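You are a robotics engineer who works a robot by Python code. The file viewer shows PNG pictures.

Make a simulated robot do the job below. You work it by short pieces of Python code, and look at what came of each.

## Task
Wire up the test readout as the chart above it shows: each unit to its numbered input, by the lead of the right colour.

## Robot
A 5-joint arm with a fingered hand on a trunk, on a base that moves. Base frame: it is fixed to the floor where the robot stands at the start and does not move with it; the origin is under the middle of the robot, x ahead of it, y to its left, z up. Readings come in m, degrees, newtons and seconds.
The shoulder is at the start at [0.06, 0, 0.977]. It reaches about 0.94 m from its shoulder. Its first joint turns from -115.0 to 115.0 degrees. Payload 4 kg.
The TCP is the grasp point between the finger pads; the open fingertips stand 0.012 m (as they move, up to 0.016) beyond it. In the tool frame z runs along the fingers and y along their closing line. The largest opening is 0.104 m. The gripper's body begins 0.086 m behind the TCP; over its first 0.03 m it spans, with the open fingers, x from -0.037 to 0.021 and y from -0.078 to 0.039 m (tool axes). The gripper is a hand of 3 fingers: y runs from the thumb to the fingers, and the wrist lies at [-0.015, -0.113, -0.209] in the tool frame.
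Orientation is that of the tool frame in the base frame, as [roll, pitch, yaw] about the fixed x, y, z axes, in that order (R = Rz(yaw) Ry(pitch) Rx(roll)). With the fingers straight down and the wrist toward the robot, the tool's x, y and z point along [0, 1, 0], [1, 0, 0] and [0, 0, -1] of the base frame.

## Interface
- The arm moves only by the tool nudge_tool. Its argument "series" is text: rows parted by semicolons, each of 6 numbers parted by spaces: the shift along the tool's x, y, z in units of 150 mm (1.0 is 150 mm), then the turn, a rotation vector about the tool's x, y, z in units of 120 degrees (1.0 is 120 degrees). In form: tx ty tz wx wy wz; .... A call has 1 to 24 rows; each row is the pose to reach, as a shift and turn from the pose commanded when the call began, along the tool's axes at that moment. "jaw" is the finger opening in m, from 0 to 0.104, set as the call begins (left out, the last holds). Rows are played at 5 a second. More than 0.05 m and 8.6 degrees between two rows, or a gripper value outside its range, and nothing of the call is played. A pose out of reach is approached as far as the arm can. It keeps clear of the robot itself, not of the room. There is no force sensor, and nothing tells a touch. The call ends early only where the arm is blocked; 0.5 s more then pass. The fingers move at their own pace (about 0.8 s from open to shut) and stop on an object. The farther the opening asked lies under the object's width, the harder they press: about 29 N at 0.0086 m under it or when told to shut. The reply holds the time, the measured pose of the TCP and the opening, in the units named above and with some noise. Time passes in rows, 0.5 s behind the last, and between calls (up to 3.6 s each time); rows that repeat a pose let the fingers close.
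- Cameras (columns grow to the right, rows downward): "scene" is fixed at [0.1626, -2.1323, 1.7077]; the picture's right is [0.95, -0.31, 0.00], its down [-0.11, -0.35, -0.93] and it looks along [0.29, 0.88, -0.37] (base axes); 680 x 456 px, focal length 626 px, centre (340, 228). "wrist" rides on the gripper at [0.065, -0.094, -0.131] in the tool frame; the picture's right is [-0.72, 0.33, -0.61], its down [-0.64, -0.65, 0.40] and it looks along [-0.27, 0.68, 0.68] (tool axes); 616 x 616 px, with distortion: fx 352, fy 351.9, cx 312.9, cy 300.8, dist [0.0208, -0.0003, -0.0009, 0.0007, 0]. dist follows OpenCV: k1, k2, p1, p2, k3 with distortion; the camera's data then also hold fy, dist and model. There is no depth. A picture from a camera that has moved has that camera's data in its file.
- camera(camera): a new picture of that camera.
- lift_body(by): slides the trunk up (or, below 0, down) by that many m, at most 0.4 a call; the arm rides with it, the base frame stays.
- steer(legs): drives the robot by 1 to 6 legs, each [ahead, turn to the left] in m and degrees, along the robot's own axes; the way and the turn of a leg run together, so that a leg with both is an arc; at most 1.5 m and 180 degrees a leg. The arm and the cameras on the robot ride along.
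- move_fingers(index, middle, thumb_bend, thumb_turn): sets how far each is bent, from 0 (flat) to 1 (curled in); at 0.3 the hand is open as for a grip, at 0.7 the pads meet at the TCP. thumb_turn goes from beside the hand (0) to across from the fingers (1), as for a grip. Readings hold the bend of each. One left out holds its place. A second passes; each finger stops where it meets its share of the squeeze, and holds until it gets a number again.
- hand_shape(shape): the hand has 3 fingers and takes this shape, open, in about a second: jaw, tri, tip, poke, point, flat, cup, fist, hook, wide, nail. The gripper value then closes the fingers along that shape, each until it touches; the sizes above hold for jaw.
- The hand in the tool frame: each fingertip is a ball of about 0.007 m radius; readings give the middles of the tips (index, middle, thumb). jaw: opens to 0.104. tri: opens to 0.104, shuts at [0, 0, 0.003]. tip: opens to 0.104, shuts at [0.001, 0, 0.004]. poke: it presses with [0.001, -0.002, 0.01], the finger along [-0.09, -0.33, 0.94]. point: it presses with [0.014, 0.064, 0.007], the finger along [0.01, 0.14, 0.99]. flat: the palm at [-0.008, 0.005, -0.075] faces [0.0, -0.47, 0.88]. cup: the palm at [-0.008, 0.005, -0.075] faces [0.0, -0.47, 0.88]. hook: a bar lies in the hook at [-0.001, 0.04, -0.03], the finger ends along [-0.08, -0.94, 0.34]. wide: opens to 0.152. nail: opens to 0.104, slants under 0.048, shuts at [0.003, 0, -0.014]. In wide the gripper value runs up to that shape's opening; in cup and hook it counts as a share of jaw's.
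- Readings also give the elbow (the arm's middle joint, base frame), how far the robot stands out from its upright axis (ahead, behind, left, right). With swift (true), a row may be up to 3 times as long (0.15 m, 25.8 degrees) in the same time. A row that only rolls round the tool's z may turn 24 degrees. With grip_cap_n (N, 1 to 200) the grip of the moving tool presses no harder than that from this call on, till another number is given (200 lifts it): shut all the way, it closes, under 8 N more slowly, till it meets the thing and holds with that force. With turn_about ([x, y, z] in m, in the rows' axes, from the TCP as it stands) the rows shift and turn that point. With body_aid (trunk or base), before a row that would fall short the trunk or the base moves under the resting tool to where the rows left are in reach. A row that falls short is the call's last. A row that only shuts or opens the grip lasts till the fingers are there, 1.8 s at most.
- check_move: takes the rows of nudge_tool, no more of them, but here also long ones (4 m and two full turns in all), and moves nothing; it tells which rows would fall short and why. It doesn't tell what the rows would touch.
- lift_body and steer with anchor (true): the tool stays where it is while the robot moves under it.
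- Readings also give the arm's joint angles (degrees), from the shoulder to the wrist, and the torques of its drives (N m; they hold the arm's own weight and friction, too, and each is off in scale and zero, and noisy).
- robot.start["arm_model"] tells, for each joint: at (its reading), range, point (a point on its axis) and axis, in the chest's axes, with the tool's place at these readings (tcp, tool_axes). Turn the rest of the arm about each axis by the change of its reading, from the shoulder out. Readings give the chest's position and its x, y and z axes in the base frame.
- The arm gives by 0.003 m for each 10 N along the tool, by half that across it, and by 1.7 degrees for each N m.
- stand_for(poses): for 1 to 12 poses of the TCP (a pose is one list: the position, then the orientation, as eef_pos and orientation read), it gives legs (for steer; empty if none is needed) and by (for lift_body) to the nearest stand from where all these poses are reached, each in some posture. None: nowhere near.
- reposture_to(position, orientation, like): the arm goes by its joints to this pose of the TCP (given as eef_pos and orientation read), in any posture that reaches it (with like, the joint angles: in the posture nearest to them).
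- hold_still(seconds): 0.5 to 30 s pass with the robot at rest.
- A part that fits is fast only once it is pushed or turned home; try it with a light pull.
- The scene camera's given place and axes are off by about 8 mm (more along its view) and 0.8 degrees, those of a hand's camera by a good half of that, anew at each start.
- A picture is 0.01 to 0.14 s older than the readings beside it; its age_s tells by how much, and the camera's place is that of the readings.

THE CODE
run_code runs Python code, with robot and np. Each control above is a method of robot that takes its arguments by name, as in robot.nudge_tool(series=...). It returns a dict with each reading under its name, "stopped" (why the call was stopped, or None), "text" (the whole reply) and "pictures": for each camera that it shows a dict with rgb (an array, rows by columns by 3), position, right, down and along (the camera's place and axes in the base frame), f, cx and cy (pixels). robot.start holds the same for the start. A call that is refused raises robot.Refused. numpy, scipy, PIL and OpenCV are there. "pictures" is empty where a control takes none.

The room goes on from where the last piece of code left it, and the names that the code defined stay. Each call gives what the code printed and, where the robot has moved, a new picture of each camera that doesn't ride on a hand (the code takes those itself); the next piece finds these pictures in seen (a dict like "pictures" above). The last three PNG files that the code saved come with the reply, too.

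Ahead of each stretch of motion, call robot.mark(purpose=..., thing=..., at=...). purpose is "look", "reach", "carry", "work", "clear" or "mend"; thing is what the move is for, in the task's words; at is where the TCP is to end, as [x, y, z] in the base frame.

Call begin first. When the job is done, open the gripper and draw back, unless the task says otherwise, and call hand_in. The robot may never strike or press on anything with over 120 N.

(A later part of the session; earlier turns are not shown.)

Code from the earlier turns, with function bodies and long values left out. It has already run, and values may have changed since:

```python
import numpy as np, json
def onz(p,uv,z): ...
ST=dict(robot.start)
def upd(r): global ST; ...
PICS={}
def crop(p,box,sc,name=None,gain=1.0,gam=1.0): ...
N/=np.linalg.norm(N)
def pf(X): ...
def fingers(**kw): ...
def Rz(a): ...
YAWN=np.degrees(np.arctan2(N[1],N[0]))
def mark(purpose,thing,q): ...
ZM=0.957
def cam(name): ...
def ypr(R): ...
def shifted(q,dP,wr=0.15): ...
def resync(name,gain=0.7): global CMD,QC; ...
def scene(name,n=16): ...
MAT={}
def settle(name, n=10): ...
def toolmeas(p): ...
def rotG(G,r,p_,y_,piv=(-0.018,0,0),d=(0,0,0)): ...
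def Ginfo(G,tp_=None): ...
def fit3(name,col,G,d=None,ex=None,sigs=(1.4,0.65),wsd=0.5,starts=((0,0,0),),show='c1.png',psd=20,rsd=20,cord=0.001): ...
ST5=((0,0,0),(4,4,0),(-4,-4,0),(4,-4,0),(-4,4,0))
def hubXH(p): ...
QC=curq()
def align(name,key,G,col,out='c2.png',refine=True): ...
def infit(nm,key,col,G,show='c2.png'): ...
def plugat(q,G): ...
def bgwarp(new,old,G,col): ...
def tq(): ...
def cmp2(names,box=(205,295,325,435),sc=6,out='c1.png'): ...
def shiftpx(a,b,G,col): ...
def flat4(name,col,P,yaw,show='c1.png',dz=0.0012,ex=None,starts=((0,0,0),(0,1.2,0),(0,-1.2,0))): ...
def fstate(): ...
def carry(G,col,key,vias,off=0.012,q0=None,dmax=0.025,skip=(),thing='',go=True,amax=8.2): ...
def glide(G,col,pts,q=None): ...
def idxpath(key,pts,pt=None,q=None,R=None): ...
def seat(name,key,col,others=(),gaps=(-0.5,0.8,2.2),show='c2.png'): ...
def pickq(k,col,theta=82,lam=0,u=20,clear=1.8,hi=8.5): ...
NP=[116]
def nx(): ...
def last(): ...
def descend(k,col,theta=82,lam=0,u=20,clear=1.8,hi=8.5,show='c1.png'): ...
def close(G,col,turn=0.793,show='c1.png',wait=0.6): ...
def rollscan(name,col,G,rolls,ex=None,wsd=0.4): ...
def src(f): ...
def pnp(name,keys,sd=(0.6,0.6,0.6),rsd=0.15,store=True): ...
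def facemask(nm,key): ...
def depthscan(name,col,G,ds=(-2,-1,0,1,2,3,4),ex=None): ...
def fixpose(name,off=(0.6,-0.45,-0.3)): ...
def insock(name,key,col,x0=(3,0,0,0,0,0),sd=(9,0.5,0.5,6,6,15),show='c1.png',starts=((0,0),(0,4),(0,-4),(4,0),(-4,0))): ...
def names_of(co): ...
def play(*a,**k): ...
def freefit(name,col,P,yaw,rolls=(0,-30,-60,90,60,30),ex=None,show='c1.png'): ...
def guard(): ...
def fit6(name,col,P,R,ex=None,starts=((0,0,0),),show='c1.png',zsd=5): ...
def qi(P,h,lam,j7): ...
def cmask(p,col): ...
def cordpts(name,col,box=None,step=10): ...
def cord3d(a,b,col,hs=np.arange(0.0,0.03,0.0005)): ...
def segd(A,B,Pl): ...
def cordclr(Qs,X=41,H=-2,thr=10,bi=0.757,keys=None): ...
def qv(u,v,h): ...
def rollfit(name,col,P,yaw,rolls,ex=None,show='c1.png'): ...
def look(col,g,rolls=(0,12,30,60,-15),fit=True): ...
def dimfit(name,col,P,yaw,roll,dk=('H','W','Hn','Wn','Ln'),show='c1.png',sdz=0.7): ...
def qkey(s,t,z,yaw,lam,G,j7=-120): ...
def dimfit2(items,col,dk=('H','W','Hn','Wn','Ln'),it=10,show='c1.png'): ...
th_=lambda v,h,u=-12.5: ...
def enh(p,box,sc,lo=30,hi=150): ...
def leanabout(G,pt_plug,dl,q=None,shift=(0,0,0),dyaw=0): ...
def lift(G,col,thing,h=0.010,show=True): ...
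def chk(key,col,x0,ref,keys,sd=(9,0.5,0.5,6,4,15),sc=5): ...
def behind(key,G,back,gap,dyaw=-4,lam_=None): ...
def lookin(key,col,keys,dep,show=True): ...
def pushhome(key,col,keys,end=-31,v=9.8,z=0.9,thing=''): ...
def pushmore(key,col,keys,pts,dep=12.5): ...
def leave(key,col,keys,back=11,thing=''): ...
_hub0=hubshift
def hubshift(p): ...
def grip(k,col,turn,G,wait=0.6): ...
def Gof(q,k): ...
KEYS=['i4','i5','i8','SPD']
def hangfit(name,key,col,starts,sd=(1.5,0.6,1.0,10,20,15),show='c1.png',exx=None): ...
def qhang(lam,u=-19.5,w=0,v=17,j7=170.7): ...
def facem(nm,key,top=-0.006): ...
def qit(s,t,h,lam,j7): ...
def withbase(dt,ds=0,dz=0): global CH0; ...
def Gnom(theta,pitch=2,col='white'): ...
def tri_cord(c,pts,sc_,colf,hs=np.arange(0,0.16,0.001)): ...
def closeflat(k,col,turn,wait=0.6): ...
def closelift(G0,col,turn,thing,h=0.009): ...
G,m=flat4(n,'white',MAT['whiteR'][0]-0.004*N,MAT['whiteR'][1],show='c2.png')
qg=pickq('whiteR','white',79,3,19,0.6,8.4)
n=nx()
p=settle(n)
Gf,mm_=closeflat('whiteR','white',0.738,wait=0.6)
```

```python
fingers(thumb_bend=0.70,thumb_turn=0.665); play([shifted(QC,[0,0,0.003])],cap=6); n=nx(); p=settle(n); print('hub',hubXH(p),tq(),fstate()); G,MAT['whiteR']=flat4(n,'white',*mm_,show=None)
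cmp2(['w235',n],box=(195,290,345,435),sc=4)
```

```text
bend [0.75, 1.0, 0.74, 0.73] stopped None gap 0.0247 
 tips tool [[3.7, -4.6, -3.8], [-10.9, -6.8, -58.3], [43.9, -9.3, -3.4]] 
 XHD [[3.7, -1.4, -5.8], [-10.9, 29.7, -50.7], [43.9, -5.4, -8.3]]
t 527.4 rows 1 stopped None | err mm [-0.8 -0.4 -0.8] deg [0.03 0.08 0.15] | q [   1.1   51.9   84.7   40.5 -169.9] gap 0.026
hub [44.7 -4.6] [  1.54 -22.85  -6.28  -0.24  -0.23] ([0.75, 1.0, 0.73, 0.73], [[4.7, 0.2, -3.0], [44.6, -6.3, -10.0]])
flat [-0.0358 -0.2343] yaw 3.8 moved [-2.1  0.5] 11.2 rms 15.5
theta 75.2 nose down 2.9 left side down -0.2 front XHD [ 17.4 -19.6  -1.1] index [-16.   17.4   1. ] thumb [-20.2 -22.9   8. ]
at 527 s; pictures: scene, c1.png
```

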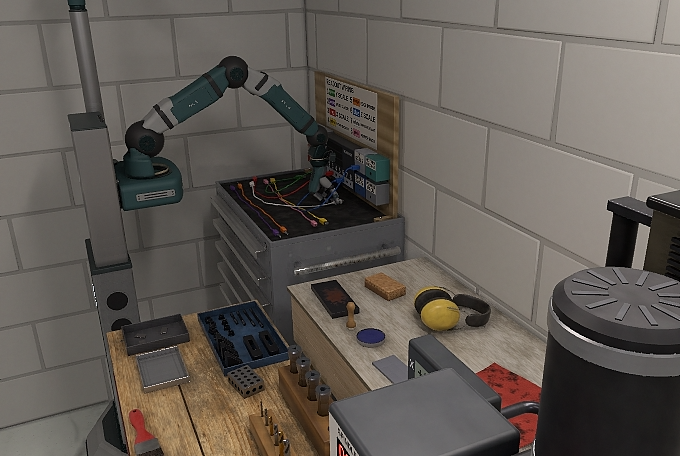

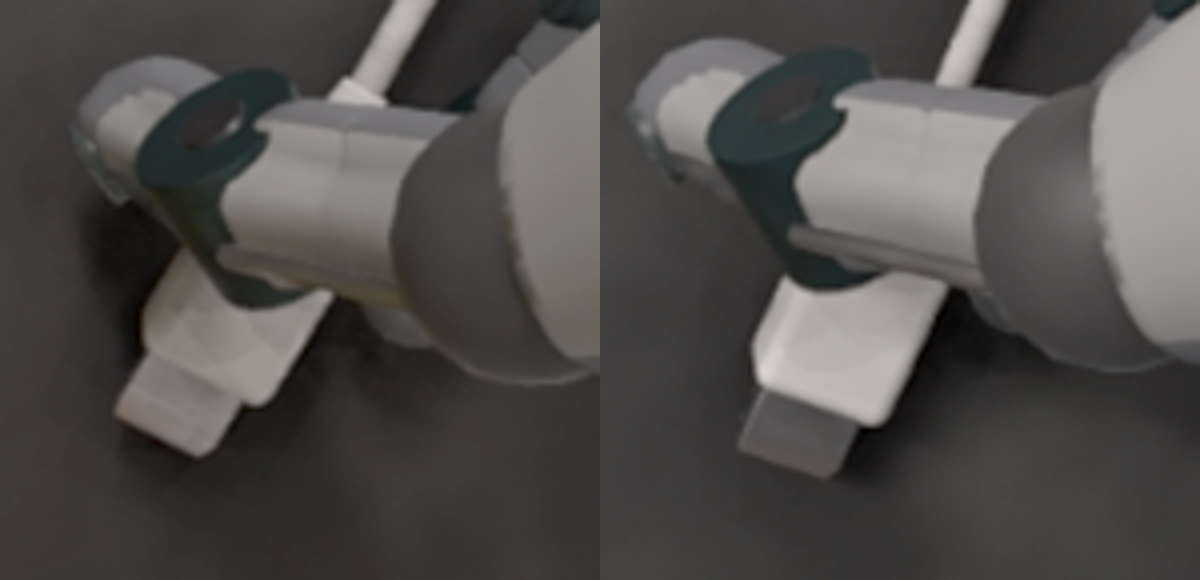

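```python
resync(last()); qg=pickq('whiteR','white',76.5,0,19,1.0,9.3); print(qg.round(1)); play([shifted(QC,[0,0,0.004]),shifted(qg,[0,0,0.007])]); fingers(index=0.757,thumb_bend=0.703,thumb_turn=0.675)
for _ in range(2): upd(robot.hold_still(seconds=0.5)); print(ST['time_s'],fstate(),ST['finger_gap'],tq())
n=nx(); p=settle(n); print('hub',hubXH(p)); G,MAT['whiteR']=flat4(n,'white',*MAT['whiteR'],show=None); cmp2(['w235',n],box=(195,290,345,435),sc=4)
```

```text
[   1.2   52.8   82.9   44.3 -171.4]
t 528.2 rows 2 stopped None | err mm [ 1.3 -0.8  0.2] deg [ 0.   -0.05  0.16] | q [   1.2   52.    82.8   45.1 -171. ] gap 0.0265
bend [0.75, 1.0, 0.73, 0.71] stopped None gap 0.0274 
 tips tool [[5.3, -4.5, -3.4], [-10.9, -6.8, -58.3], [46.0, -13.9, -3.1]] 
 XHD [[5.3, -1.5, -5.4], [-10.9, 29.7, -50.7], [46.0, -9.2, -10.8]]
530.0 ([0.75, 1.0, 0.72, 0.71], [[5.3, -1.5, -5.4], [46.0, -9.2, -10.8]]) 0.0274 [  1.11 -22.68  -6.43  -0.27  -0.18]
530.5 ([0.75, 1.0, 0.72, 0.72], [[5.3, -1.5, -5.4], [46.0, -9.2, -10.8]]) 0.0274 [  1.06 -22.53  -6.32  -0.27  -0.21]
settled after 8
hub [45.8 -9.3]
flat [-0.0351 -0.2327] yaw 6.3 moved [0.8 1.5] 2.5 rms 16.9
theta 73.6 nose down 0.0 left side down -0.0 front XHD [ 14.6 -23.    3.8] index [-17.9  15.    9.2] thumb [-22.1 -26.2  14.7]
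at 530 s; pictures: scene, c1.png
```

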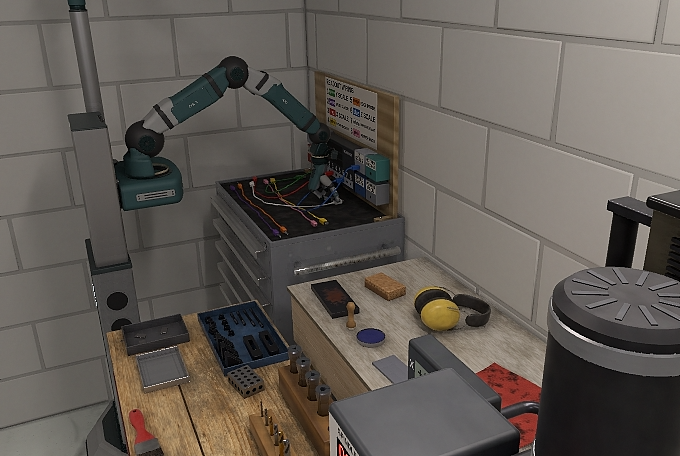

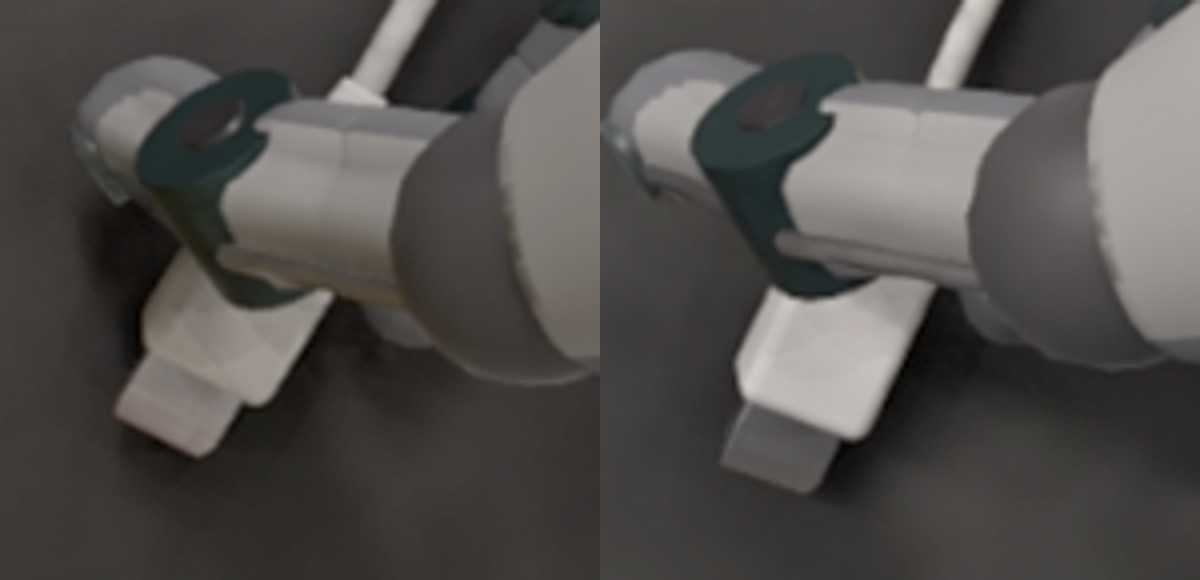

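```python
n=last(); Gx=fit3(n,'white',G,starts=ST5[:3],show='c2.png',wsd=8); Pt,Rt=toolmeas(PICS[n]); print(pf(Pt+Rt@Gx[0]),(Pt+Rt@Gx[0])[2]-ZM,ypr(Rz(YAWN).T@Rt@Gx[1]))
crop(PICS[n],(150,150,480,480),3,'c1.png',gam=0.6); sc_=scene('sH',n=24); crop(sc_,(295,175,355,220),18,'c3.png',gam=0.7); pnp(n,['i7','i8'],store=False)
```

```text
fit3 [-1.9 -5.4 23.7  9.5 27.9  5.8] sd [0.1 0.2 0.6 0.5 0.5 0.2] rms 16.36 [(np.float64(17.06), [19.5, -5.8, 1.5]), (np.float64(17.07), [18.8, 1.3, 3.1])]
theta 67.7 nose down 27.9 left side down -8.4 front XHD [ 19.4 -20.2 -11.5] index [ -7.7  18.1 -14.1] thumb [-17.5 -21.8  -6.5]
[-0.0387 -0.237   0.9824] 0.022509799521958418 [12.1 27.9  9.5]
pnp [ 0.29 -0.28  0.1   0.02  0.01 -0.02] res px [-0.01  0.01 -0.01 -0.  ]
at 530 s; pictures: c2.png, c1.png, c3.png
```

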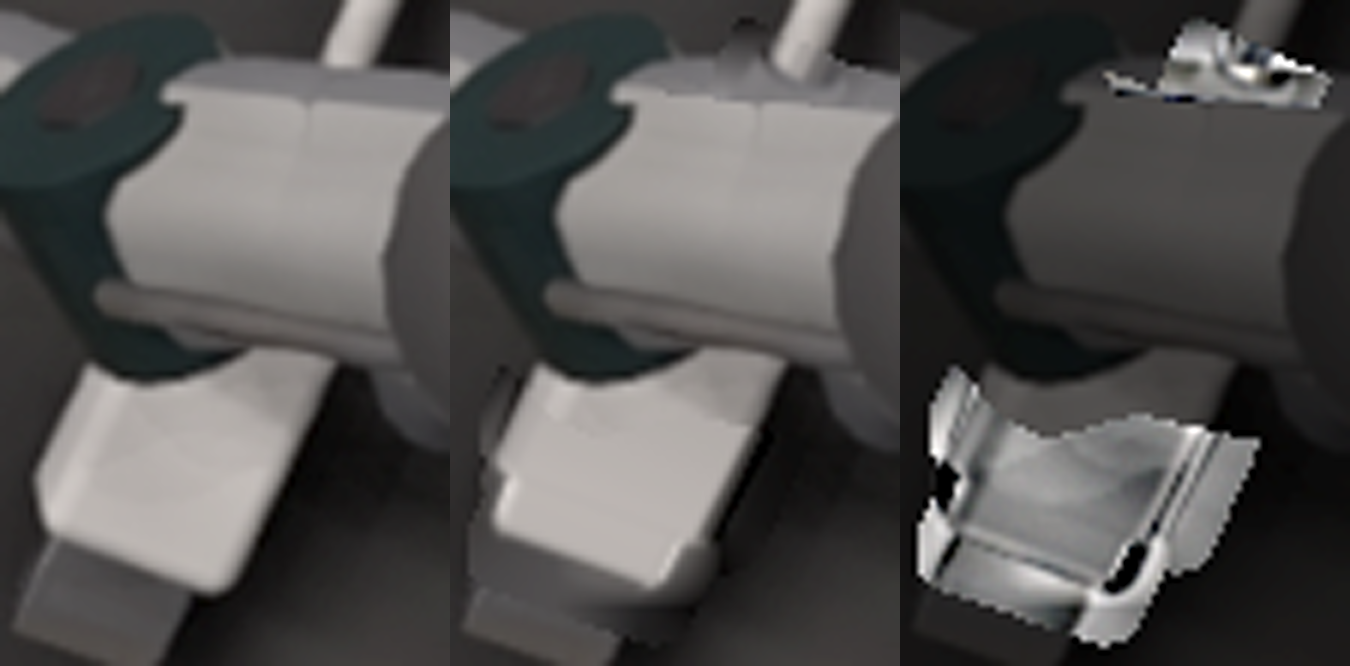

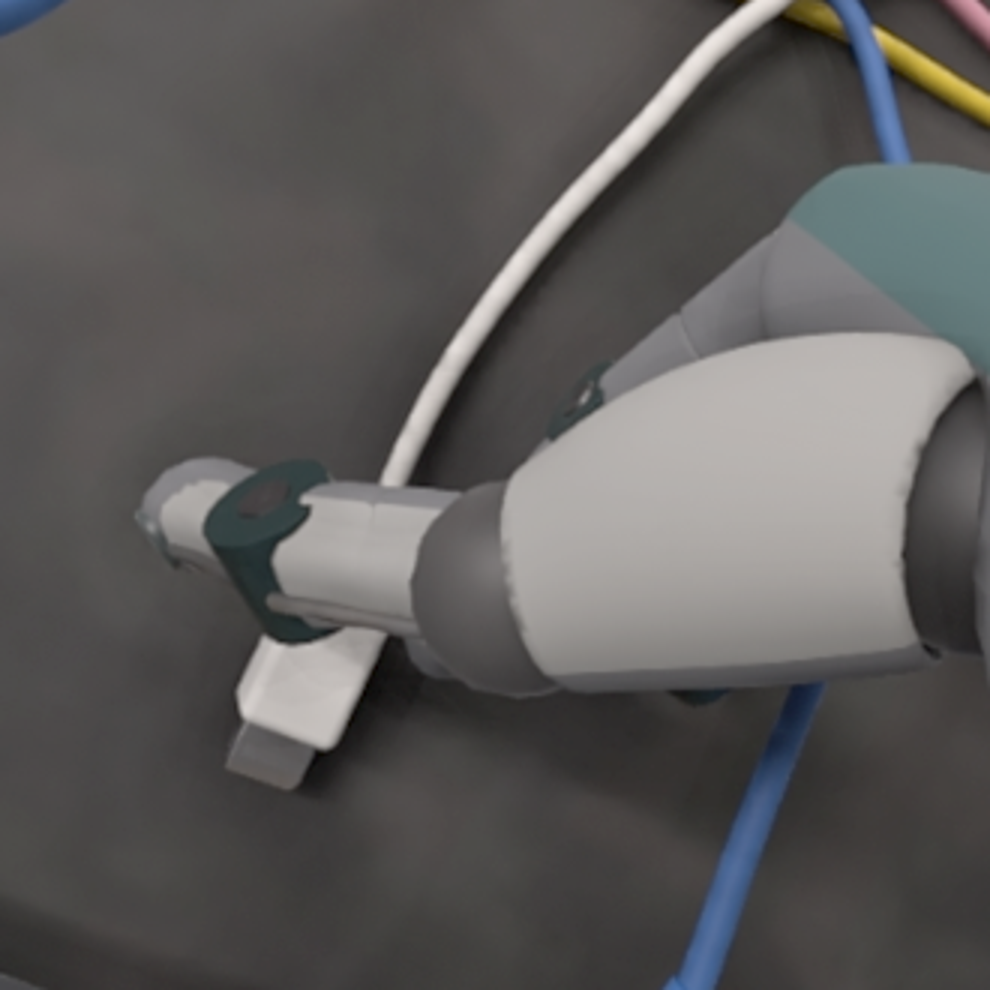

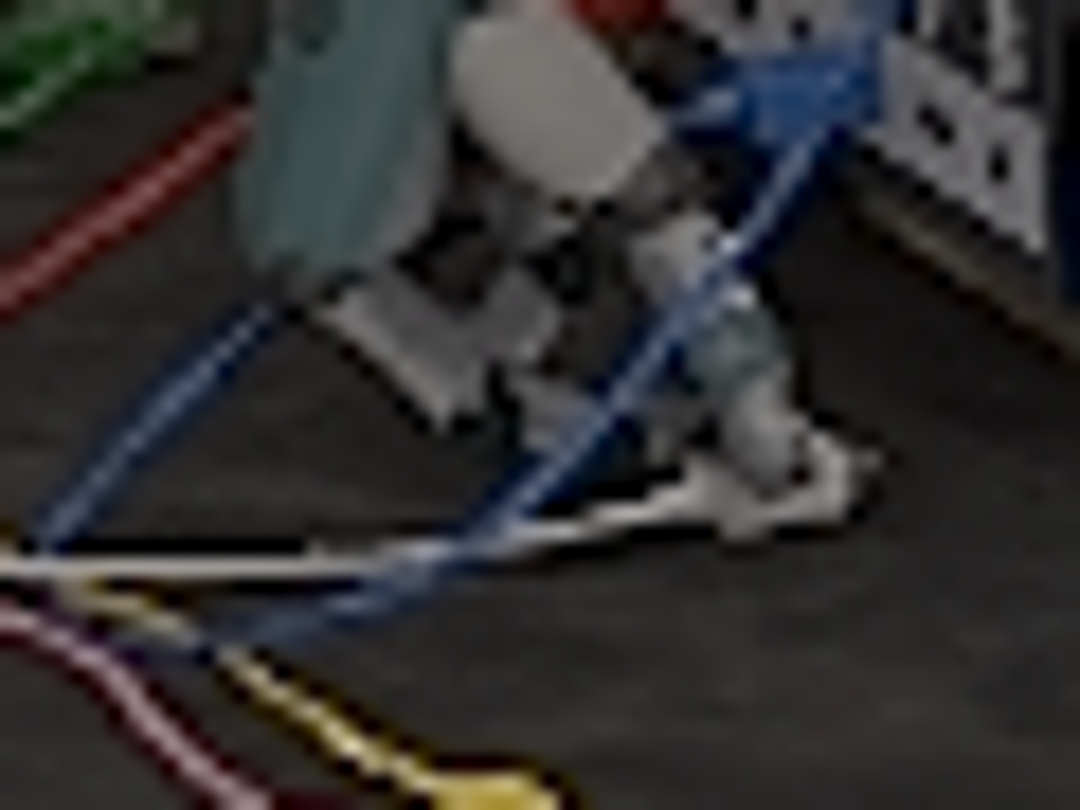

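```python
n=last(); c=cam(n); a=onz(c,(245.7,394),ZM+0.012); b=onz(c,(283.3,310),ZM+0.006); y0=np.degrees(np.arctan2(*(a-b)[[1,0]])); print(pf(a),y0-YAWN)
G,MAT['whiteR']=flat4(n,'white',np.array([a[0],a[1],ZM+0.0072]),y0,show='c2.png')
```

```text
[-0.0294 -0.2324  0.9719] 4.368981694444771
flat [-0.0289 -0.2323] yaw 5.0 moved [0.5 0. ] 0.6 rms 12.6
theta 74.9 nose down 0.0 left side down -0.0 front XHD [ 13.1 -29.    3.8] index [-24.5  14.7   9.2] thumb [-27.7 -26.6  14.7]
at 530 s; pictures: c2.png
```

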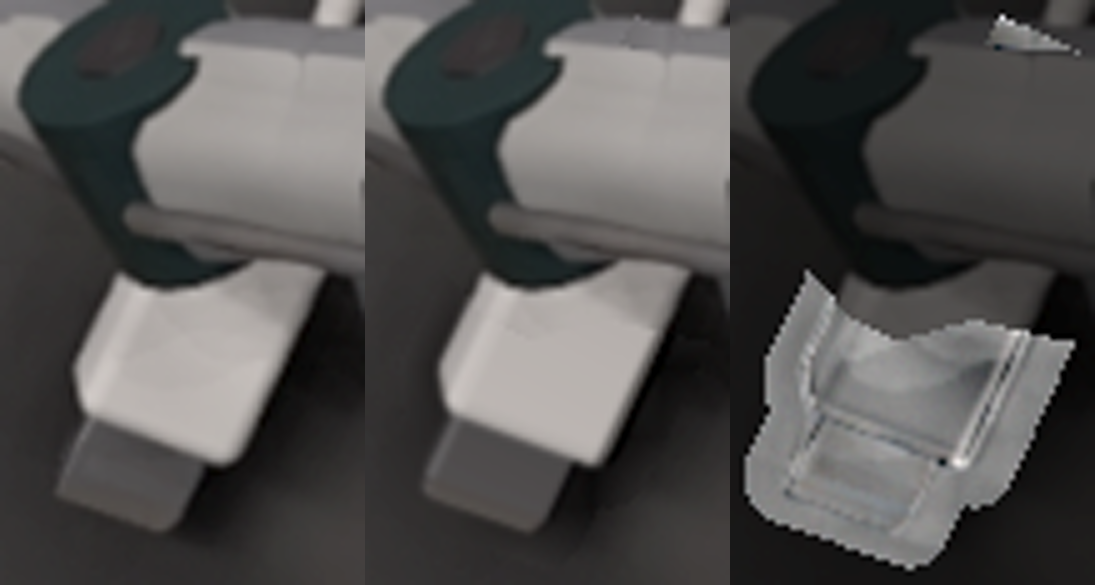

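```python
resync(last()); qg=pickq('whiteR','white',75,0,19,1.0,9.3); print(qg.round(1)); play([shifted(QC,[0,0,0.005]),shifted(qg,[0,0,0.014])])
fingers(thumb_turn=0.76)
for _ in range(2): upd(robot.hold_still(seconds=0.5)); print(ST['time_s'],fstate(),ST['finger_gap'])
fingers(thumb_turn=0.68)
for _ in range(2): upd(robot.hold_still(seconds=0.5)); print(ST['time_s'],fstate(),ST['finger_gap'])
```

```text
[   1.1   53.7   81.    45.3 -171.4]
t 531.2 rows 2 stopped None | err mm [ 0.4  0.1 -0.6] deg [ 0.    0.   -0.05] | q [   1.    52.1   81.5   46.4 -170.8] gap 0.0275
bend [0.75, 1.0, 0.7, 0.8] stopped None gap 0.0139 
 tips tool [[5.3, -4.5, -3.4], [-10.9, -6.8, -58.3], [32.5, -13.4, 2.0]] 
 XHD [[5.3, -1.5, -5.4], [-10.9, 29.7, -50.7], [32.5, -11.9, -6.5]]
533.0 ([0.75, 1.0, 0.7, 0.8], [[5.3, -1.5, -5.4], [32.0, -9.1, -5.2]]) 0.0129
533.5 ([0.75, 1.0, 0.7, 0.8], [[5.3, -1.5, -5.4], [31.0, -8.7, -5.4]]) 0.0129
bend [0.75, 1.0, 0.7, 0.8] stopped None gap 0.0129 
 tips tool [[5.3, -4.5, -3.4], [-10.9, -6.8, -58.3], [31.0, -10.2, 0.9]] 
 XHD [[5.3, -1.5, -5.4], [-10.9, 29.7, -50.7], [31.0, -8.7, -5.4]]
534.8 ([0.75, 1.0, 0.7, 0.8], [[5.3, -1.5, -5.4], [31.0, -8.7, -5.4]]) 0.0129
535.3 ([0.75, 1.0, 0.7, 0.8], [[5.3, -1.5, -5.4], [31.0, -8.7, -5.4]]) 0.0129
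at 535 s; pictures: scene
```

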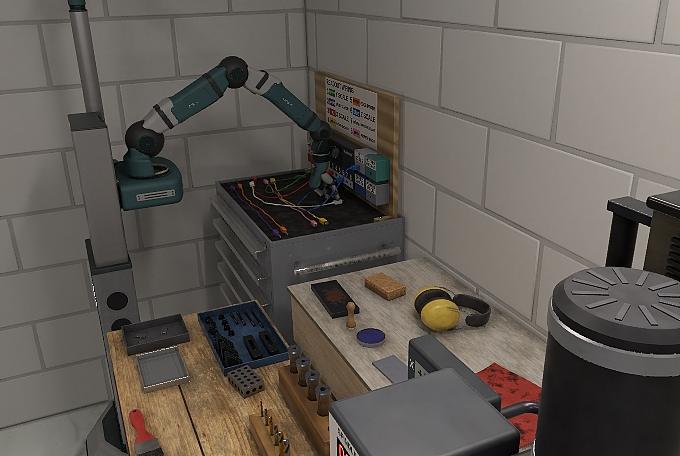

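```python
print(ST['text']); fingers(thumb_bend=0.703,thumb_turn=0.675); upd(robot.hold_still(seconds=0.5)); print(ST['time_s'],fstate(),ST['finger_gap'])
```

```text
time_s: 535.3
eef_pos: [0.7714, -0.1302, 0.9773]
orientation: [-143.0, 0.0, -93.9]
finger_gap: 0.0129
shape: fingers
bend: [0.75, 1.0, 0.7, 0.8]
fingertips: [[0.0053, -0.0045, -0.0034], [-0.0109, -0.0068, -0.0583], [0.031, -0.0102, 0.0009]]
joint angles: [1.0, 52.0, 0.0, 81.5, 0.0, 46.4, -170.8]
joint torques: [1.04, -22.58, -1.22, -6.51, -0.11, -0.27, -0.16]
elbow: [0.4532, -0.1394, 1.4298]
trunk travel left (down, up): [-0.764, 0.226]
robot x, y, heading: [0.1056, -0.1726, 6.4]
stands out: [0.68, 0.286, 0.326, 0.326]
chest position: [0.1052, -0.1726, 1.251]
chest axes: [[0.9939, 0.1107, -0.0001], [-0.1107, 0.9939, -0.0001], [0.0001, 0.0001, 1.0]]
bend [0.75, 1.0, 0.7, 0.8] stopped None gap 0.0129 
 tips tool [[5.3, -4.5, -3.4], [-10.9, -6.8, -58.3], [31.0, -10.2, 0.9]] 
 XHD [[5.3, -1.5, -5.4], [-10.9, 29.7, -50.7], [31.0, -8.7, -5.4]]
536.7 ([0.75, 1.0, 0.7, 0.8], [[5.3, -1.5, -5.4], [31.0, -8.7, -5.4]]) 0.0129
at 537 s; pictures: scene
```

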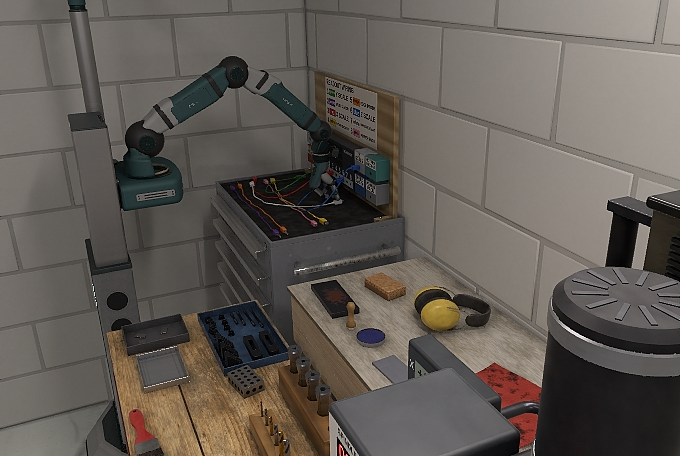

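```python
n=nx(); p=settle(n); print(_hub0(p),hubXH(p)); crop(p,(150,200,450,480),3,'c1.png',gam=0.6)
```

```text
settled after 3
(array([11.8827,  2.5514]), np.float32(0.80025375)) [32.4 -7.3]
at 537 s; pictures: c1.png
```

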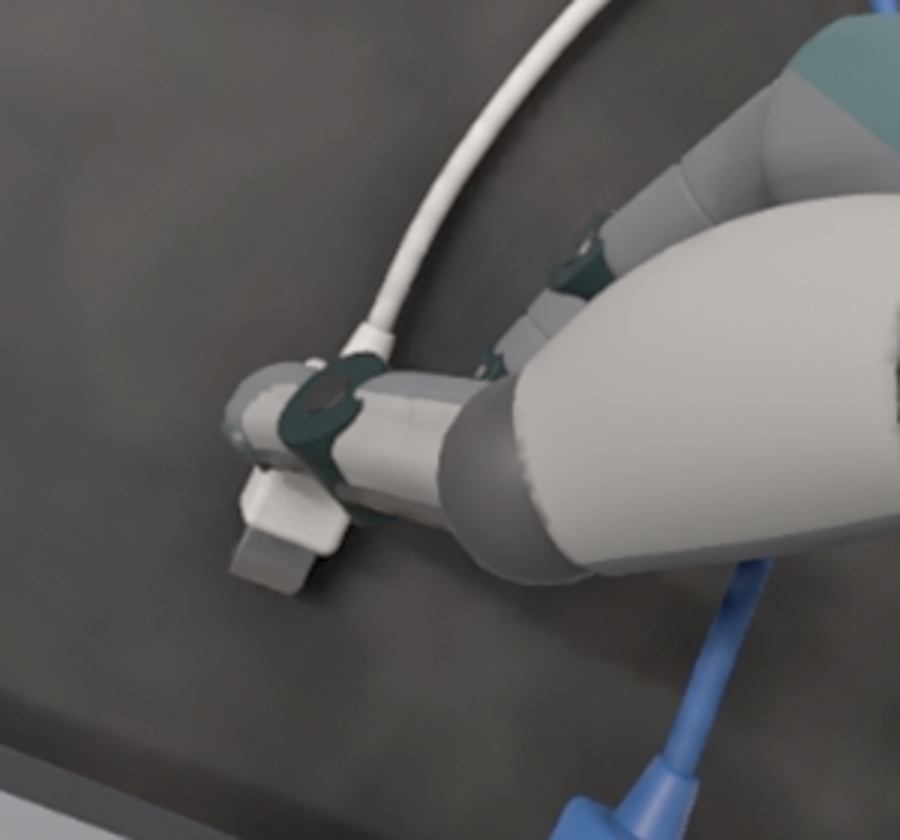

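```python
play([shifted(QC,[0,0,-0.001])],cap=200); print(ST['time_s'],fstate()); upd(robot.hold_still(seconds=0.5)); print(ST['time_s'],fstate())
```

```text
t 537.2 rows 1 stopped None | err mm [-0.5  0.7 -0.4] deg [0.05 0.   0.  ] | q [   1.    52.2   81.5   46.3 -170.8] gap 0.0202
537.2 ([0.75, 1.0, 0.7, 0.74], [[5.3, -1.5, -5.4], [39.1, -7.8, -7.0]])
537.7 ([0.75, 1.0, 0.75, 0.74], [[5.3, -1.5, -5.4], [39.6, -6.1, -7.1]])
at 538 s; pictures: scene
```

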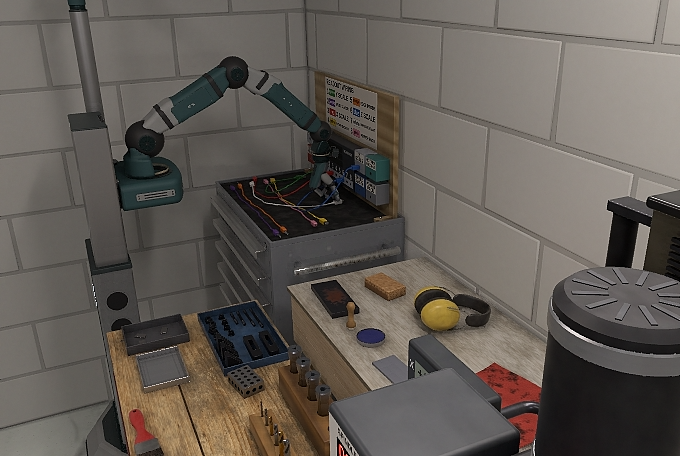

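```python
n=nx(); p=settle(n); G,MAT['whiteR']=flat4(n,'white',*MAT['whiteR'],show=None); resync(n); qg=pickq('whiteR','white',75.5,0,19,0.6,9.0); print(qg.round(1))
mark('reach','white lead, plug for input 7',qg); play([shifted(qg,[0,0,0.007]),shifted(qg,[0,0,0.002]),qg],cap=9); n=nx(); p=settle(n); G0,MAT['whiteR']=flat4(n,'white',*MAT['whiteR'],show=None); print(tq(),hubXH(p),fstate())
Gf,mm_=closeflat('whiteR','white',0.78,wait=0.5); print(ST['finger_gap'])
```

```text
settled after 2
flat [-0.0288 -0.2313] yaw 5.9 moved [0.2 1. ] 0.9 rms 13.0
theta 74.0 nose down 0.0 left side down 0.0 front XHD [ 15.8 -24.4   9.2] index [-19.1  16.3  14.6] thumb [-24.2 -17.9  16.2]
[   1.    53.7   81.1   45.3 -171.4]
t 538.8 rows 3 stopped None | err mm [ 0.1 -1.8  1.3] deg [ 0.    0.   -0.04] | q [   1.2   53.6   81.1   45.3 -171.5] gap 0.0233
flat [-0.0284 -0.2324] yaw 5.8 moved [ 0.3 -1.1] -0.1 rms 12.5
theta 74.6 nose down 0.0 left side down 0.0 front XHD [ 14.8 -23.9  -2.7] index [-19.   15.1   2.7] thumb [-21.6 -22.2   5.8]
[  1.09 -22.77  -6.36  -0.34  -0.18] [43.1 -6. ] ([0.75, 1.0, 0.74, 0.73], [[5.3, -1.5, -5.4], [42.0, -9.0, -8.5]])
bend [0.75, 1.0, 0.7, 0.8] stopped None gap 0.0144 
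 tips tool [[4.8, -3.3, -2.8], [-10.9, -6.8, -58.3], [32.4, -12.8, 1.4]] 
 XHD [[4.8, -1.0, -4.2], [-10.9, 29.7, -50.7], [32.4, -11.1, -6.6]]
[  1.13 -22.25  -5.69  -0.16  -0.2 ]
([0.75, 1.0, 0.7, 0.8], [[4.8, -1.0, -4.2], [31.6, -9.8, -5.6]]) [  0.99 -21.48  -5.59  -0.1   -0.17]
hub [32.9 -7.3]
flat [-0.0293 -0.2303] yaw 3.9 moved [-0.7  2.2] -1.9 rms 12.7
theta 76.6 nose down 0.0 left side down 0.0 front XHD [ 13.  -22.5  -2.5] index [-19.1  13.    1.7] thumb [-16.7 -15.1   3.1]
0.014
at 541 s; pictures: scene, c2.png, c1.png
```

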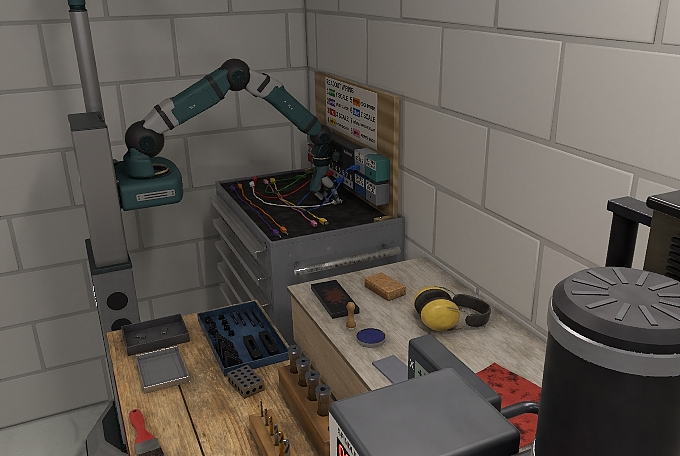

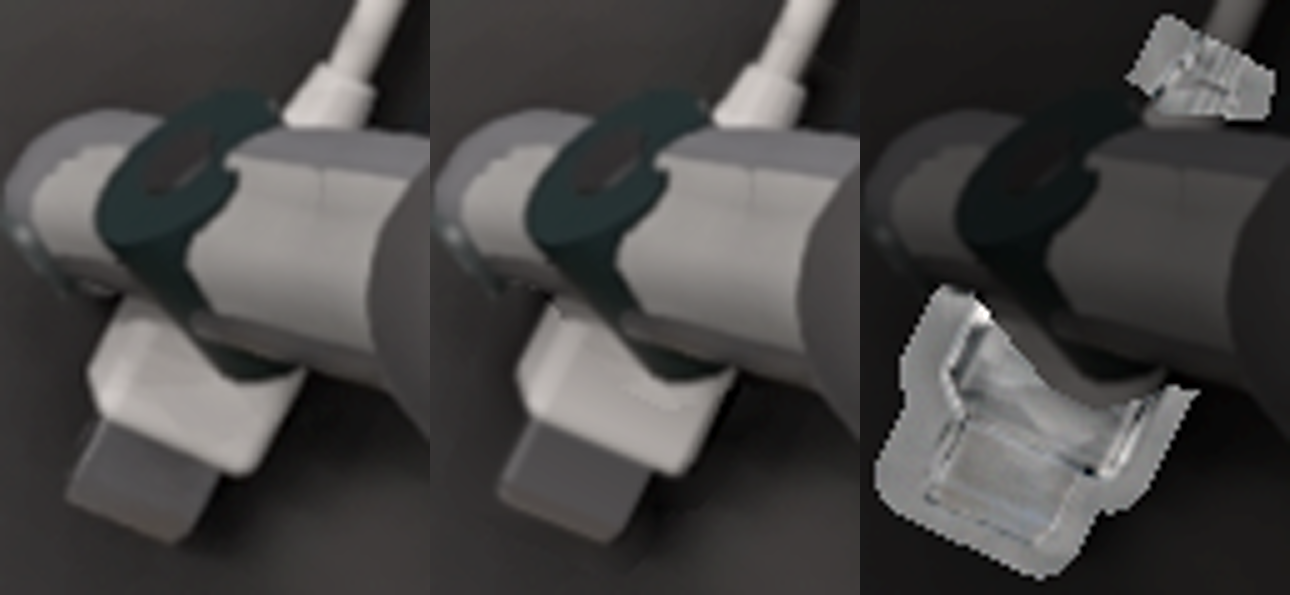

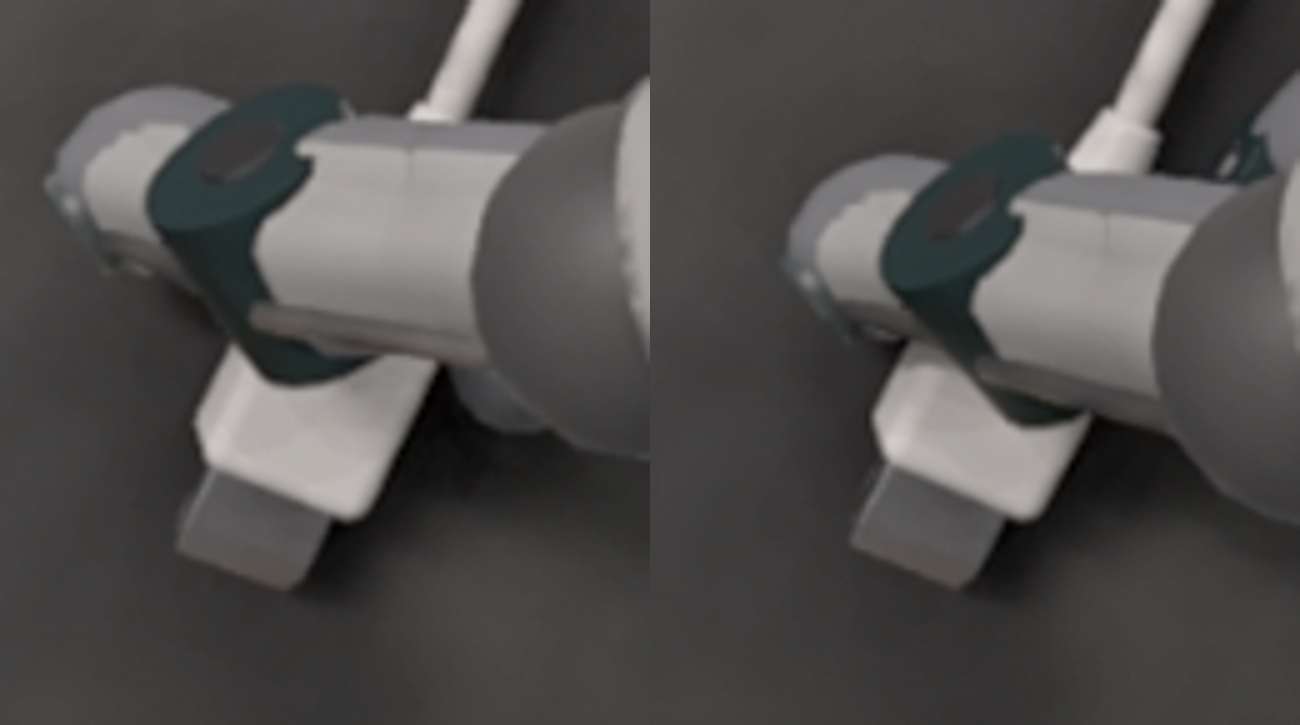

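```python
G=Gf; G1=lift(G,'white','white lead, plug for input 7',h=0.009); ref=last()
upd(robot.hold_still(seconds=1.0)); print(fstate(),tq(),ST['finger_gap']); n=nx(); p=settle(n); print(hubXH(p),shiftpx(ref,n,G1,'white')); cmp2([ref,n],box=(195,290,325,435),sc=4)
```

```text
t 541.4 rows 3 stopped None | err mm [ 0.2 -1.4  0.1] deg [-0.05 -0.09 -0.02] | q [   1.1   52.6   81.2   46.1 -170.9] gap 0.0138
settled after 2
([0.75, 1.0, 0.7, 0.8], [[4.8, -1.0, -4.2], [33.5, -7.8, -6.0]]) hub [32.9 -6.3] slip [[-0.8, 1.6], [-1.0, -1.4]]
fit3 [-0.9  0.1 -0.5  4.6 -0.1 -5.2] sd [0.1 0.1 0.2 0.6 0.8 0.2] rms 13.34 [(np.float64(13.34), [5.0, 0.2, -5.2]), (np.float64(13.35), [4.3, 0.3, -5.1])]
theta 81.8 nose down -0.1 left side down -4.6 front XHD [ 14.8 -21.9  -2. ] index [-19.4  13.    1.2] thumb [-16.7 -16.2   5.3]
([0.75, 1.0, 0.7, 0.8], [[4.8, -1.0, -4.2], [33.5, -7.8, -6.0]]) [  1.08 -22.82  -6.53  -0.28  -0.21] 0.0138
settled after 6
[32.9 -6.3] [[-0.0, 0.0], [0.0, -0.0]]
at 542 s; pictures: scene, c2.png, c1.png
```

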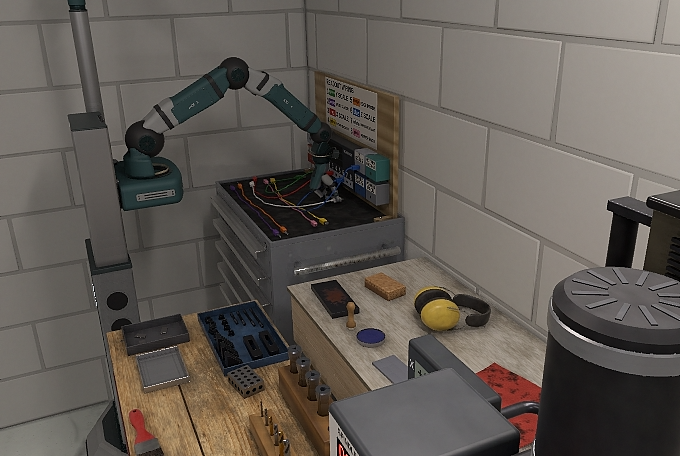

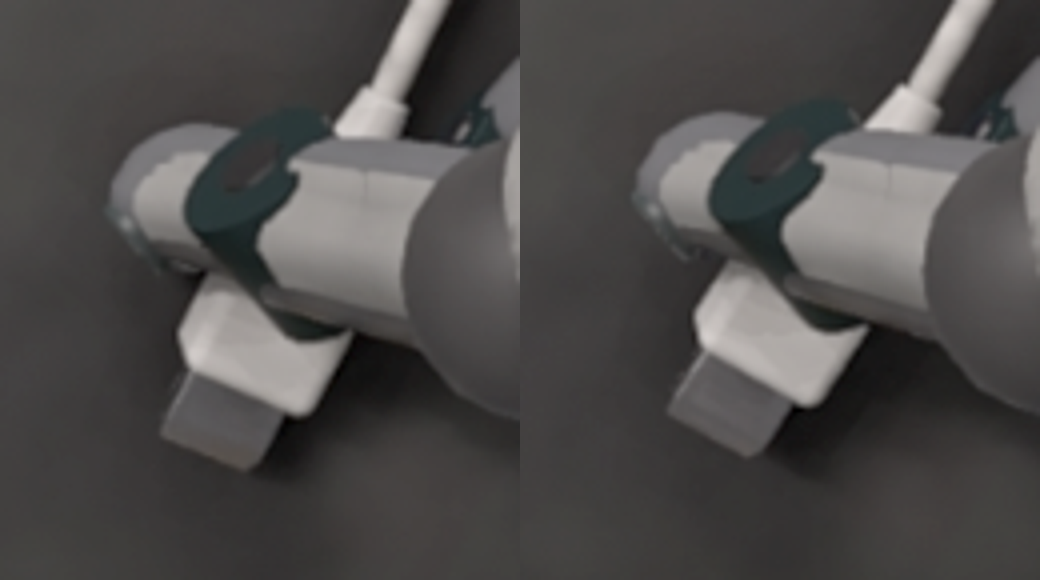

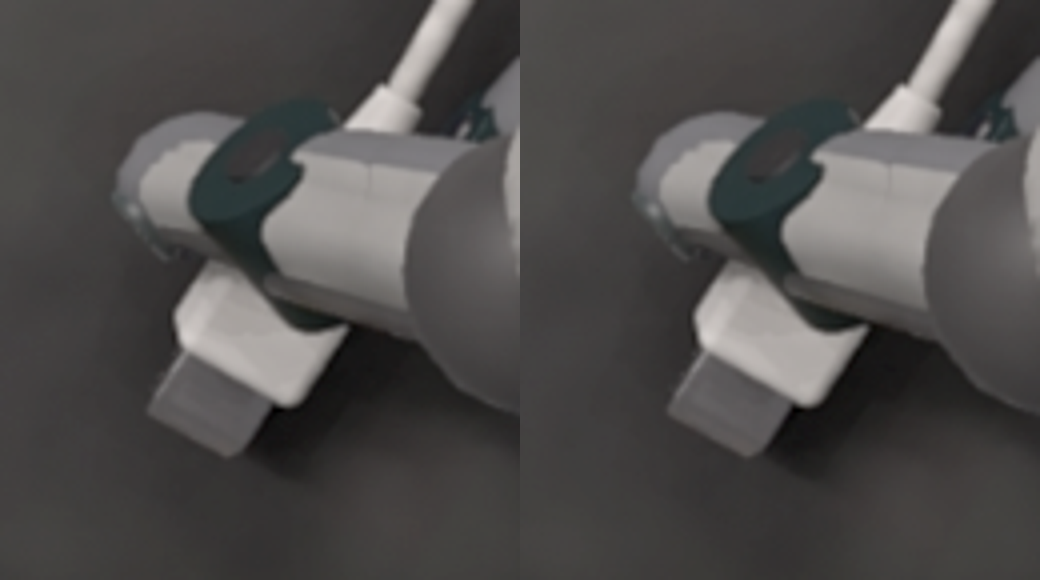

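```python
G=rotG(G1,-1,1.0,0); Ginfo(G); resync(last())
Qs=carry(G,'white','i7',[(-.036,-.247,ZM+.028,-6),(-.040,-.252,ZM+.058,-7),(-.034,-.238,ZM+.079,-6)],off=0.009,skip=('whiteR',),go=False,dmax=0.016)
print(cordclr(Qs,33,-7,thr=10),plugat(Qs[-1],G)); print([cordclr([q],33,-7,thr=0)[:1] for q in Qs])
```

```text
theta 81.8 nose down 0.9 left side down -3.6 front XHD [ 14.7 -21.9  -1.7] index [-19.4  13.    1.4] thumb [-16.8 -16.2   5. ]
(-0.036, -0.247, np.float64(0.9878856788517514), -6) [   2.3   50.6   82.9   45.7 -167.9] [3.6 0.1 0. ]
(-0.04, -0.252, np.float64(1.0178856788517514), -7) [   2.7   47.    84.    48.2 -167.3] [3.6 0.1 0. ]
(-0.034, -0.238, np.float64(1.0388856788517513), -6) [   1.4   45.6   82.5   51.1 -167. ] [3.6 0.1 0. ]
i7 [   0.1   48.4   79.1   51.7 -170.8] [ 3.6 -0.1 -0.9]
8 []
[(-1.3, 'mid3', 'blue i6', 0), (5.9, 'mid2', 'blue i6', 0), (8.8, 'idx1', 'blue i6', 7)] (array([-0.0176, -0.2207,  1.0299]), array([-0.9, -0. ,  3.6]))
[[(-1.3, 'mid3', 'blue i6', 0)], [], [], [], [], [], [], []]
at 542 s; pictures: none, as the robot has not moved
```

```python
ref=last(); mark('carry','white lead, plug for input 7',Qs[-1]); play(Qs); n=nx(); p=settle(n); print(fstate(),hubXH(p),shiftpx(ref,n,G,'white'))
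pnp(n,KEYS+['i7']); Gi=infit(n,'i7','white',G,show='c2.png'); align(n,'i7',G,'white','c1.png')
```

```text
t 544.6 rows 8 stopped None | err mm [ 0.1 -0.7  0.1] deg [-0.03  0.05 -0.  ] | q [   0.1   48.3   79.    51.9 -170.8] gap 0.0138
([0.75, 1.0, 0.7, 0.8], [[4.8, -1.0, -4.2], [33.5, -7.8, -6.0]]) [33.  -6.3] [[0.2, -0.1], [0.1, 0.2]]
pnp [-0.44 -0.43  0.06 -0.03 -0.01 -0.02] res px [-0.1   0.03  0.18 -0.07  0.03  0.01 -0.01 -0.03 -0.11  0.04]
fit3 [ 0.3  0.1 -0.6  1.  -3.2  0.1] sd [0.1 0.1 0.3 0.6 0.8 0.2] rms 13.65 []
theta 81.9 nose down -2.3 left side down -4.5 front XHD [ 14.6 -22.2  -2.1] index [-19.5  12.9   1.9] thumb [-16.8 -16.3   5.9]
tip - socket (s,t,z) mm [-8.5 -0.5  1.3] plug ypr [-1.  -3.1  4.6]
tip - socket (s,t,z) mm [-8.8 -0.6  0.4] plug ypr [-0.9  0.   3.6]
at 545 s; pictures: scene, c2.png, c1.png
```

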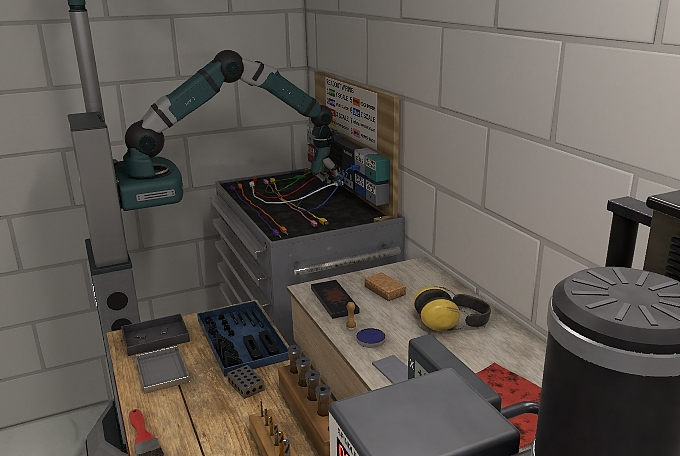

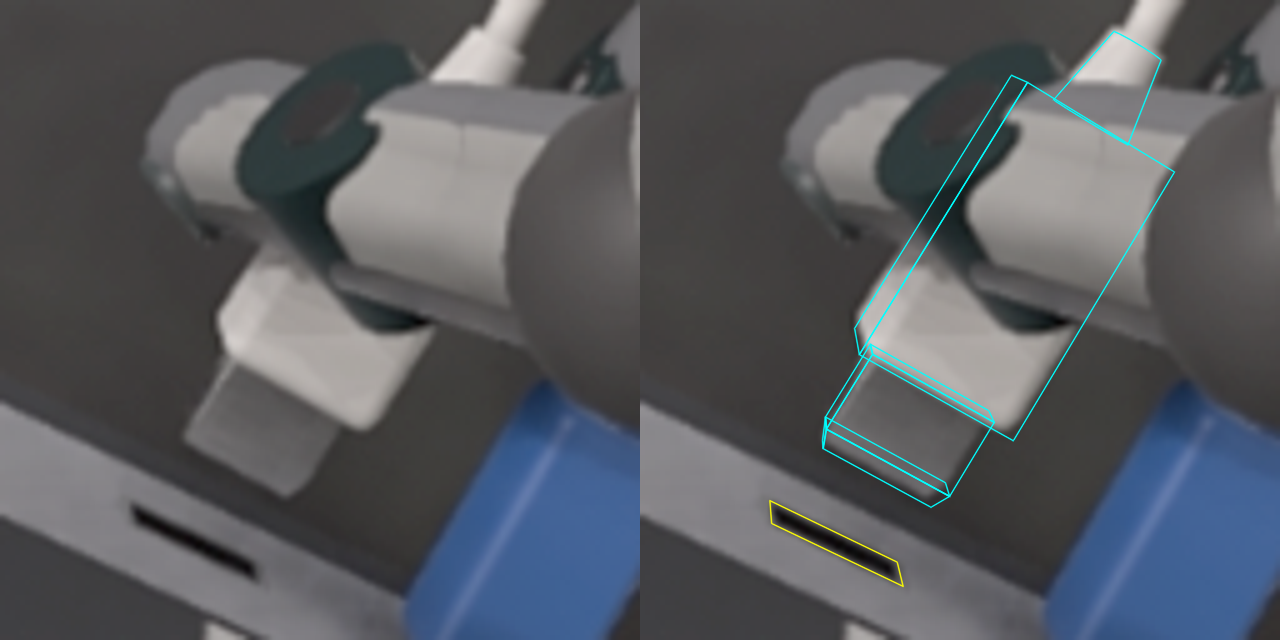

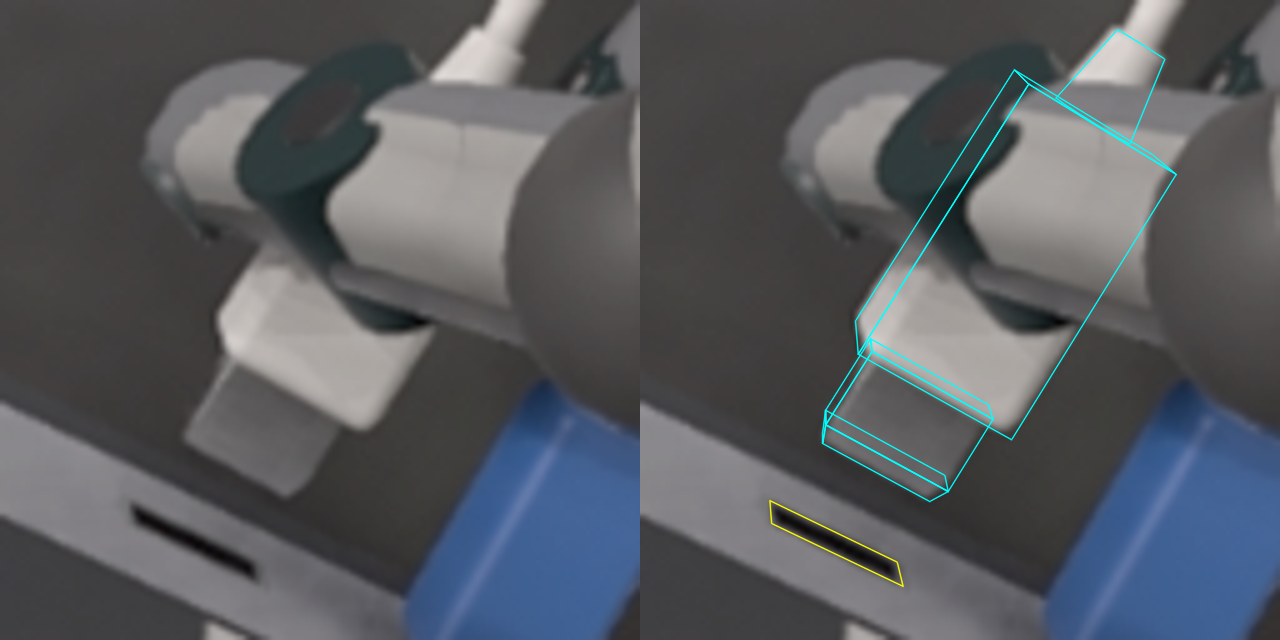

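```python
G=Gi; ref=last()
Qs=glide(G,'white',[(3.5,0.4,-0.9),(6.5,0.4,-1.1),(8.5,0.4,-1.1),(10,0.3,-1.1),(11.2,0.2,-1.1)]); print(Qs[-1].round(1))
mark('work','white lead, plug into input 7',Qs[-1]); play(Qs)
G2,x=chk('i7','white',(2,0,0,3,0,-1),ref,KEYS); print(shiftpx(ref,last(),G,'white')); align(last(),'i7',G,'white','c2.png')
```

```text
[   0.1   50.3   75.7   53.2 -170.8]
t 545.9 rows 5 stopped None | err mm [-0.3 -0.7  0.4] deg [-0.03  0.05 -0.05] | q [   0.1   50.2   75.7   53.3 -170.8] gap 0.0137
pnp [-0.15 -0.35  0.1   0.03  0.   -0.02] res px [-0.08  0.02  0.14 -0.01 -0.09 -0.02  0.02 -0.  ]
[  1.44 -22.88  -8.08  -0.59  -0.29] axial 1.3 N ([0.75, 1.0, 0.71, 0.8], [[4.8, -1.0, -4.2], [33.4, -7.1, -4.6]]) [32.9 -5.5]
insock depth,t,z,roll,pitch,yaw [ 0.6 -0.4 -0.2  4.6 -4.9 -1.1] rms 16.12 [(7, [0.6, -0.4, -0.2, 4.5, -4.8, -1.2]), (1668, [0.6, -0.4, -0.2, 4.5, -4.5, -1.0])]
theta 81.9 nose down -4.0 left side down -4.5 front XHD [ 14.7 -20.9  -2.1] index [-18.2  12.8   2.4] thumb [-16.1 -16.2   4.9]
[[-1.0, -0.2], [-1.3, -0.0]]
tip - socket (s,t,z) mm [ 1.9 -0.5 -0.4] plug ypr [-1.1 -3.1  4.6]
at 546 s; pictures: scene, c1.png, c2.png
```

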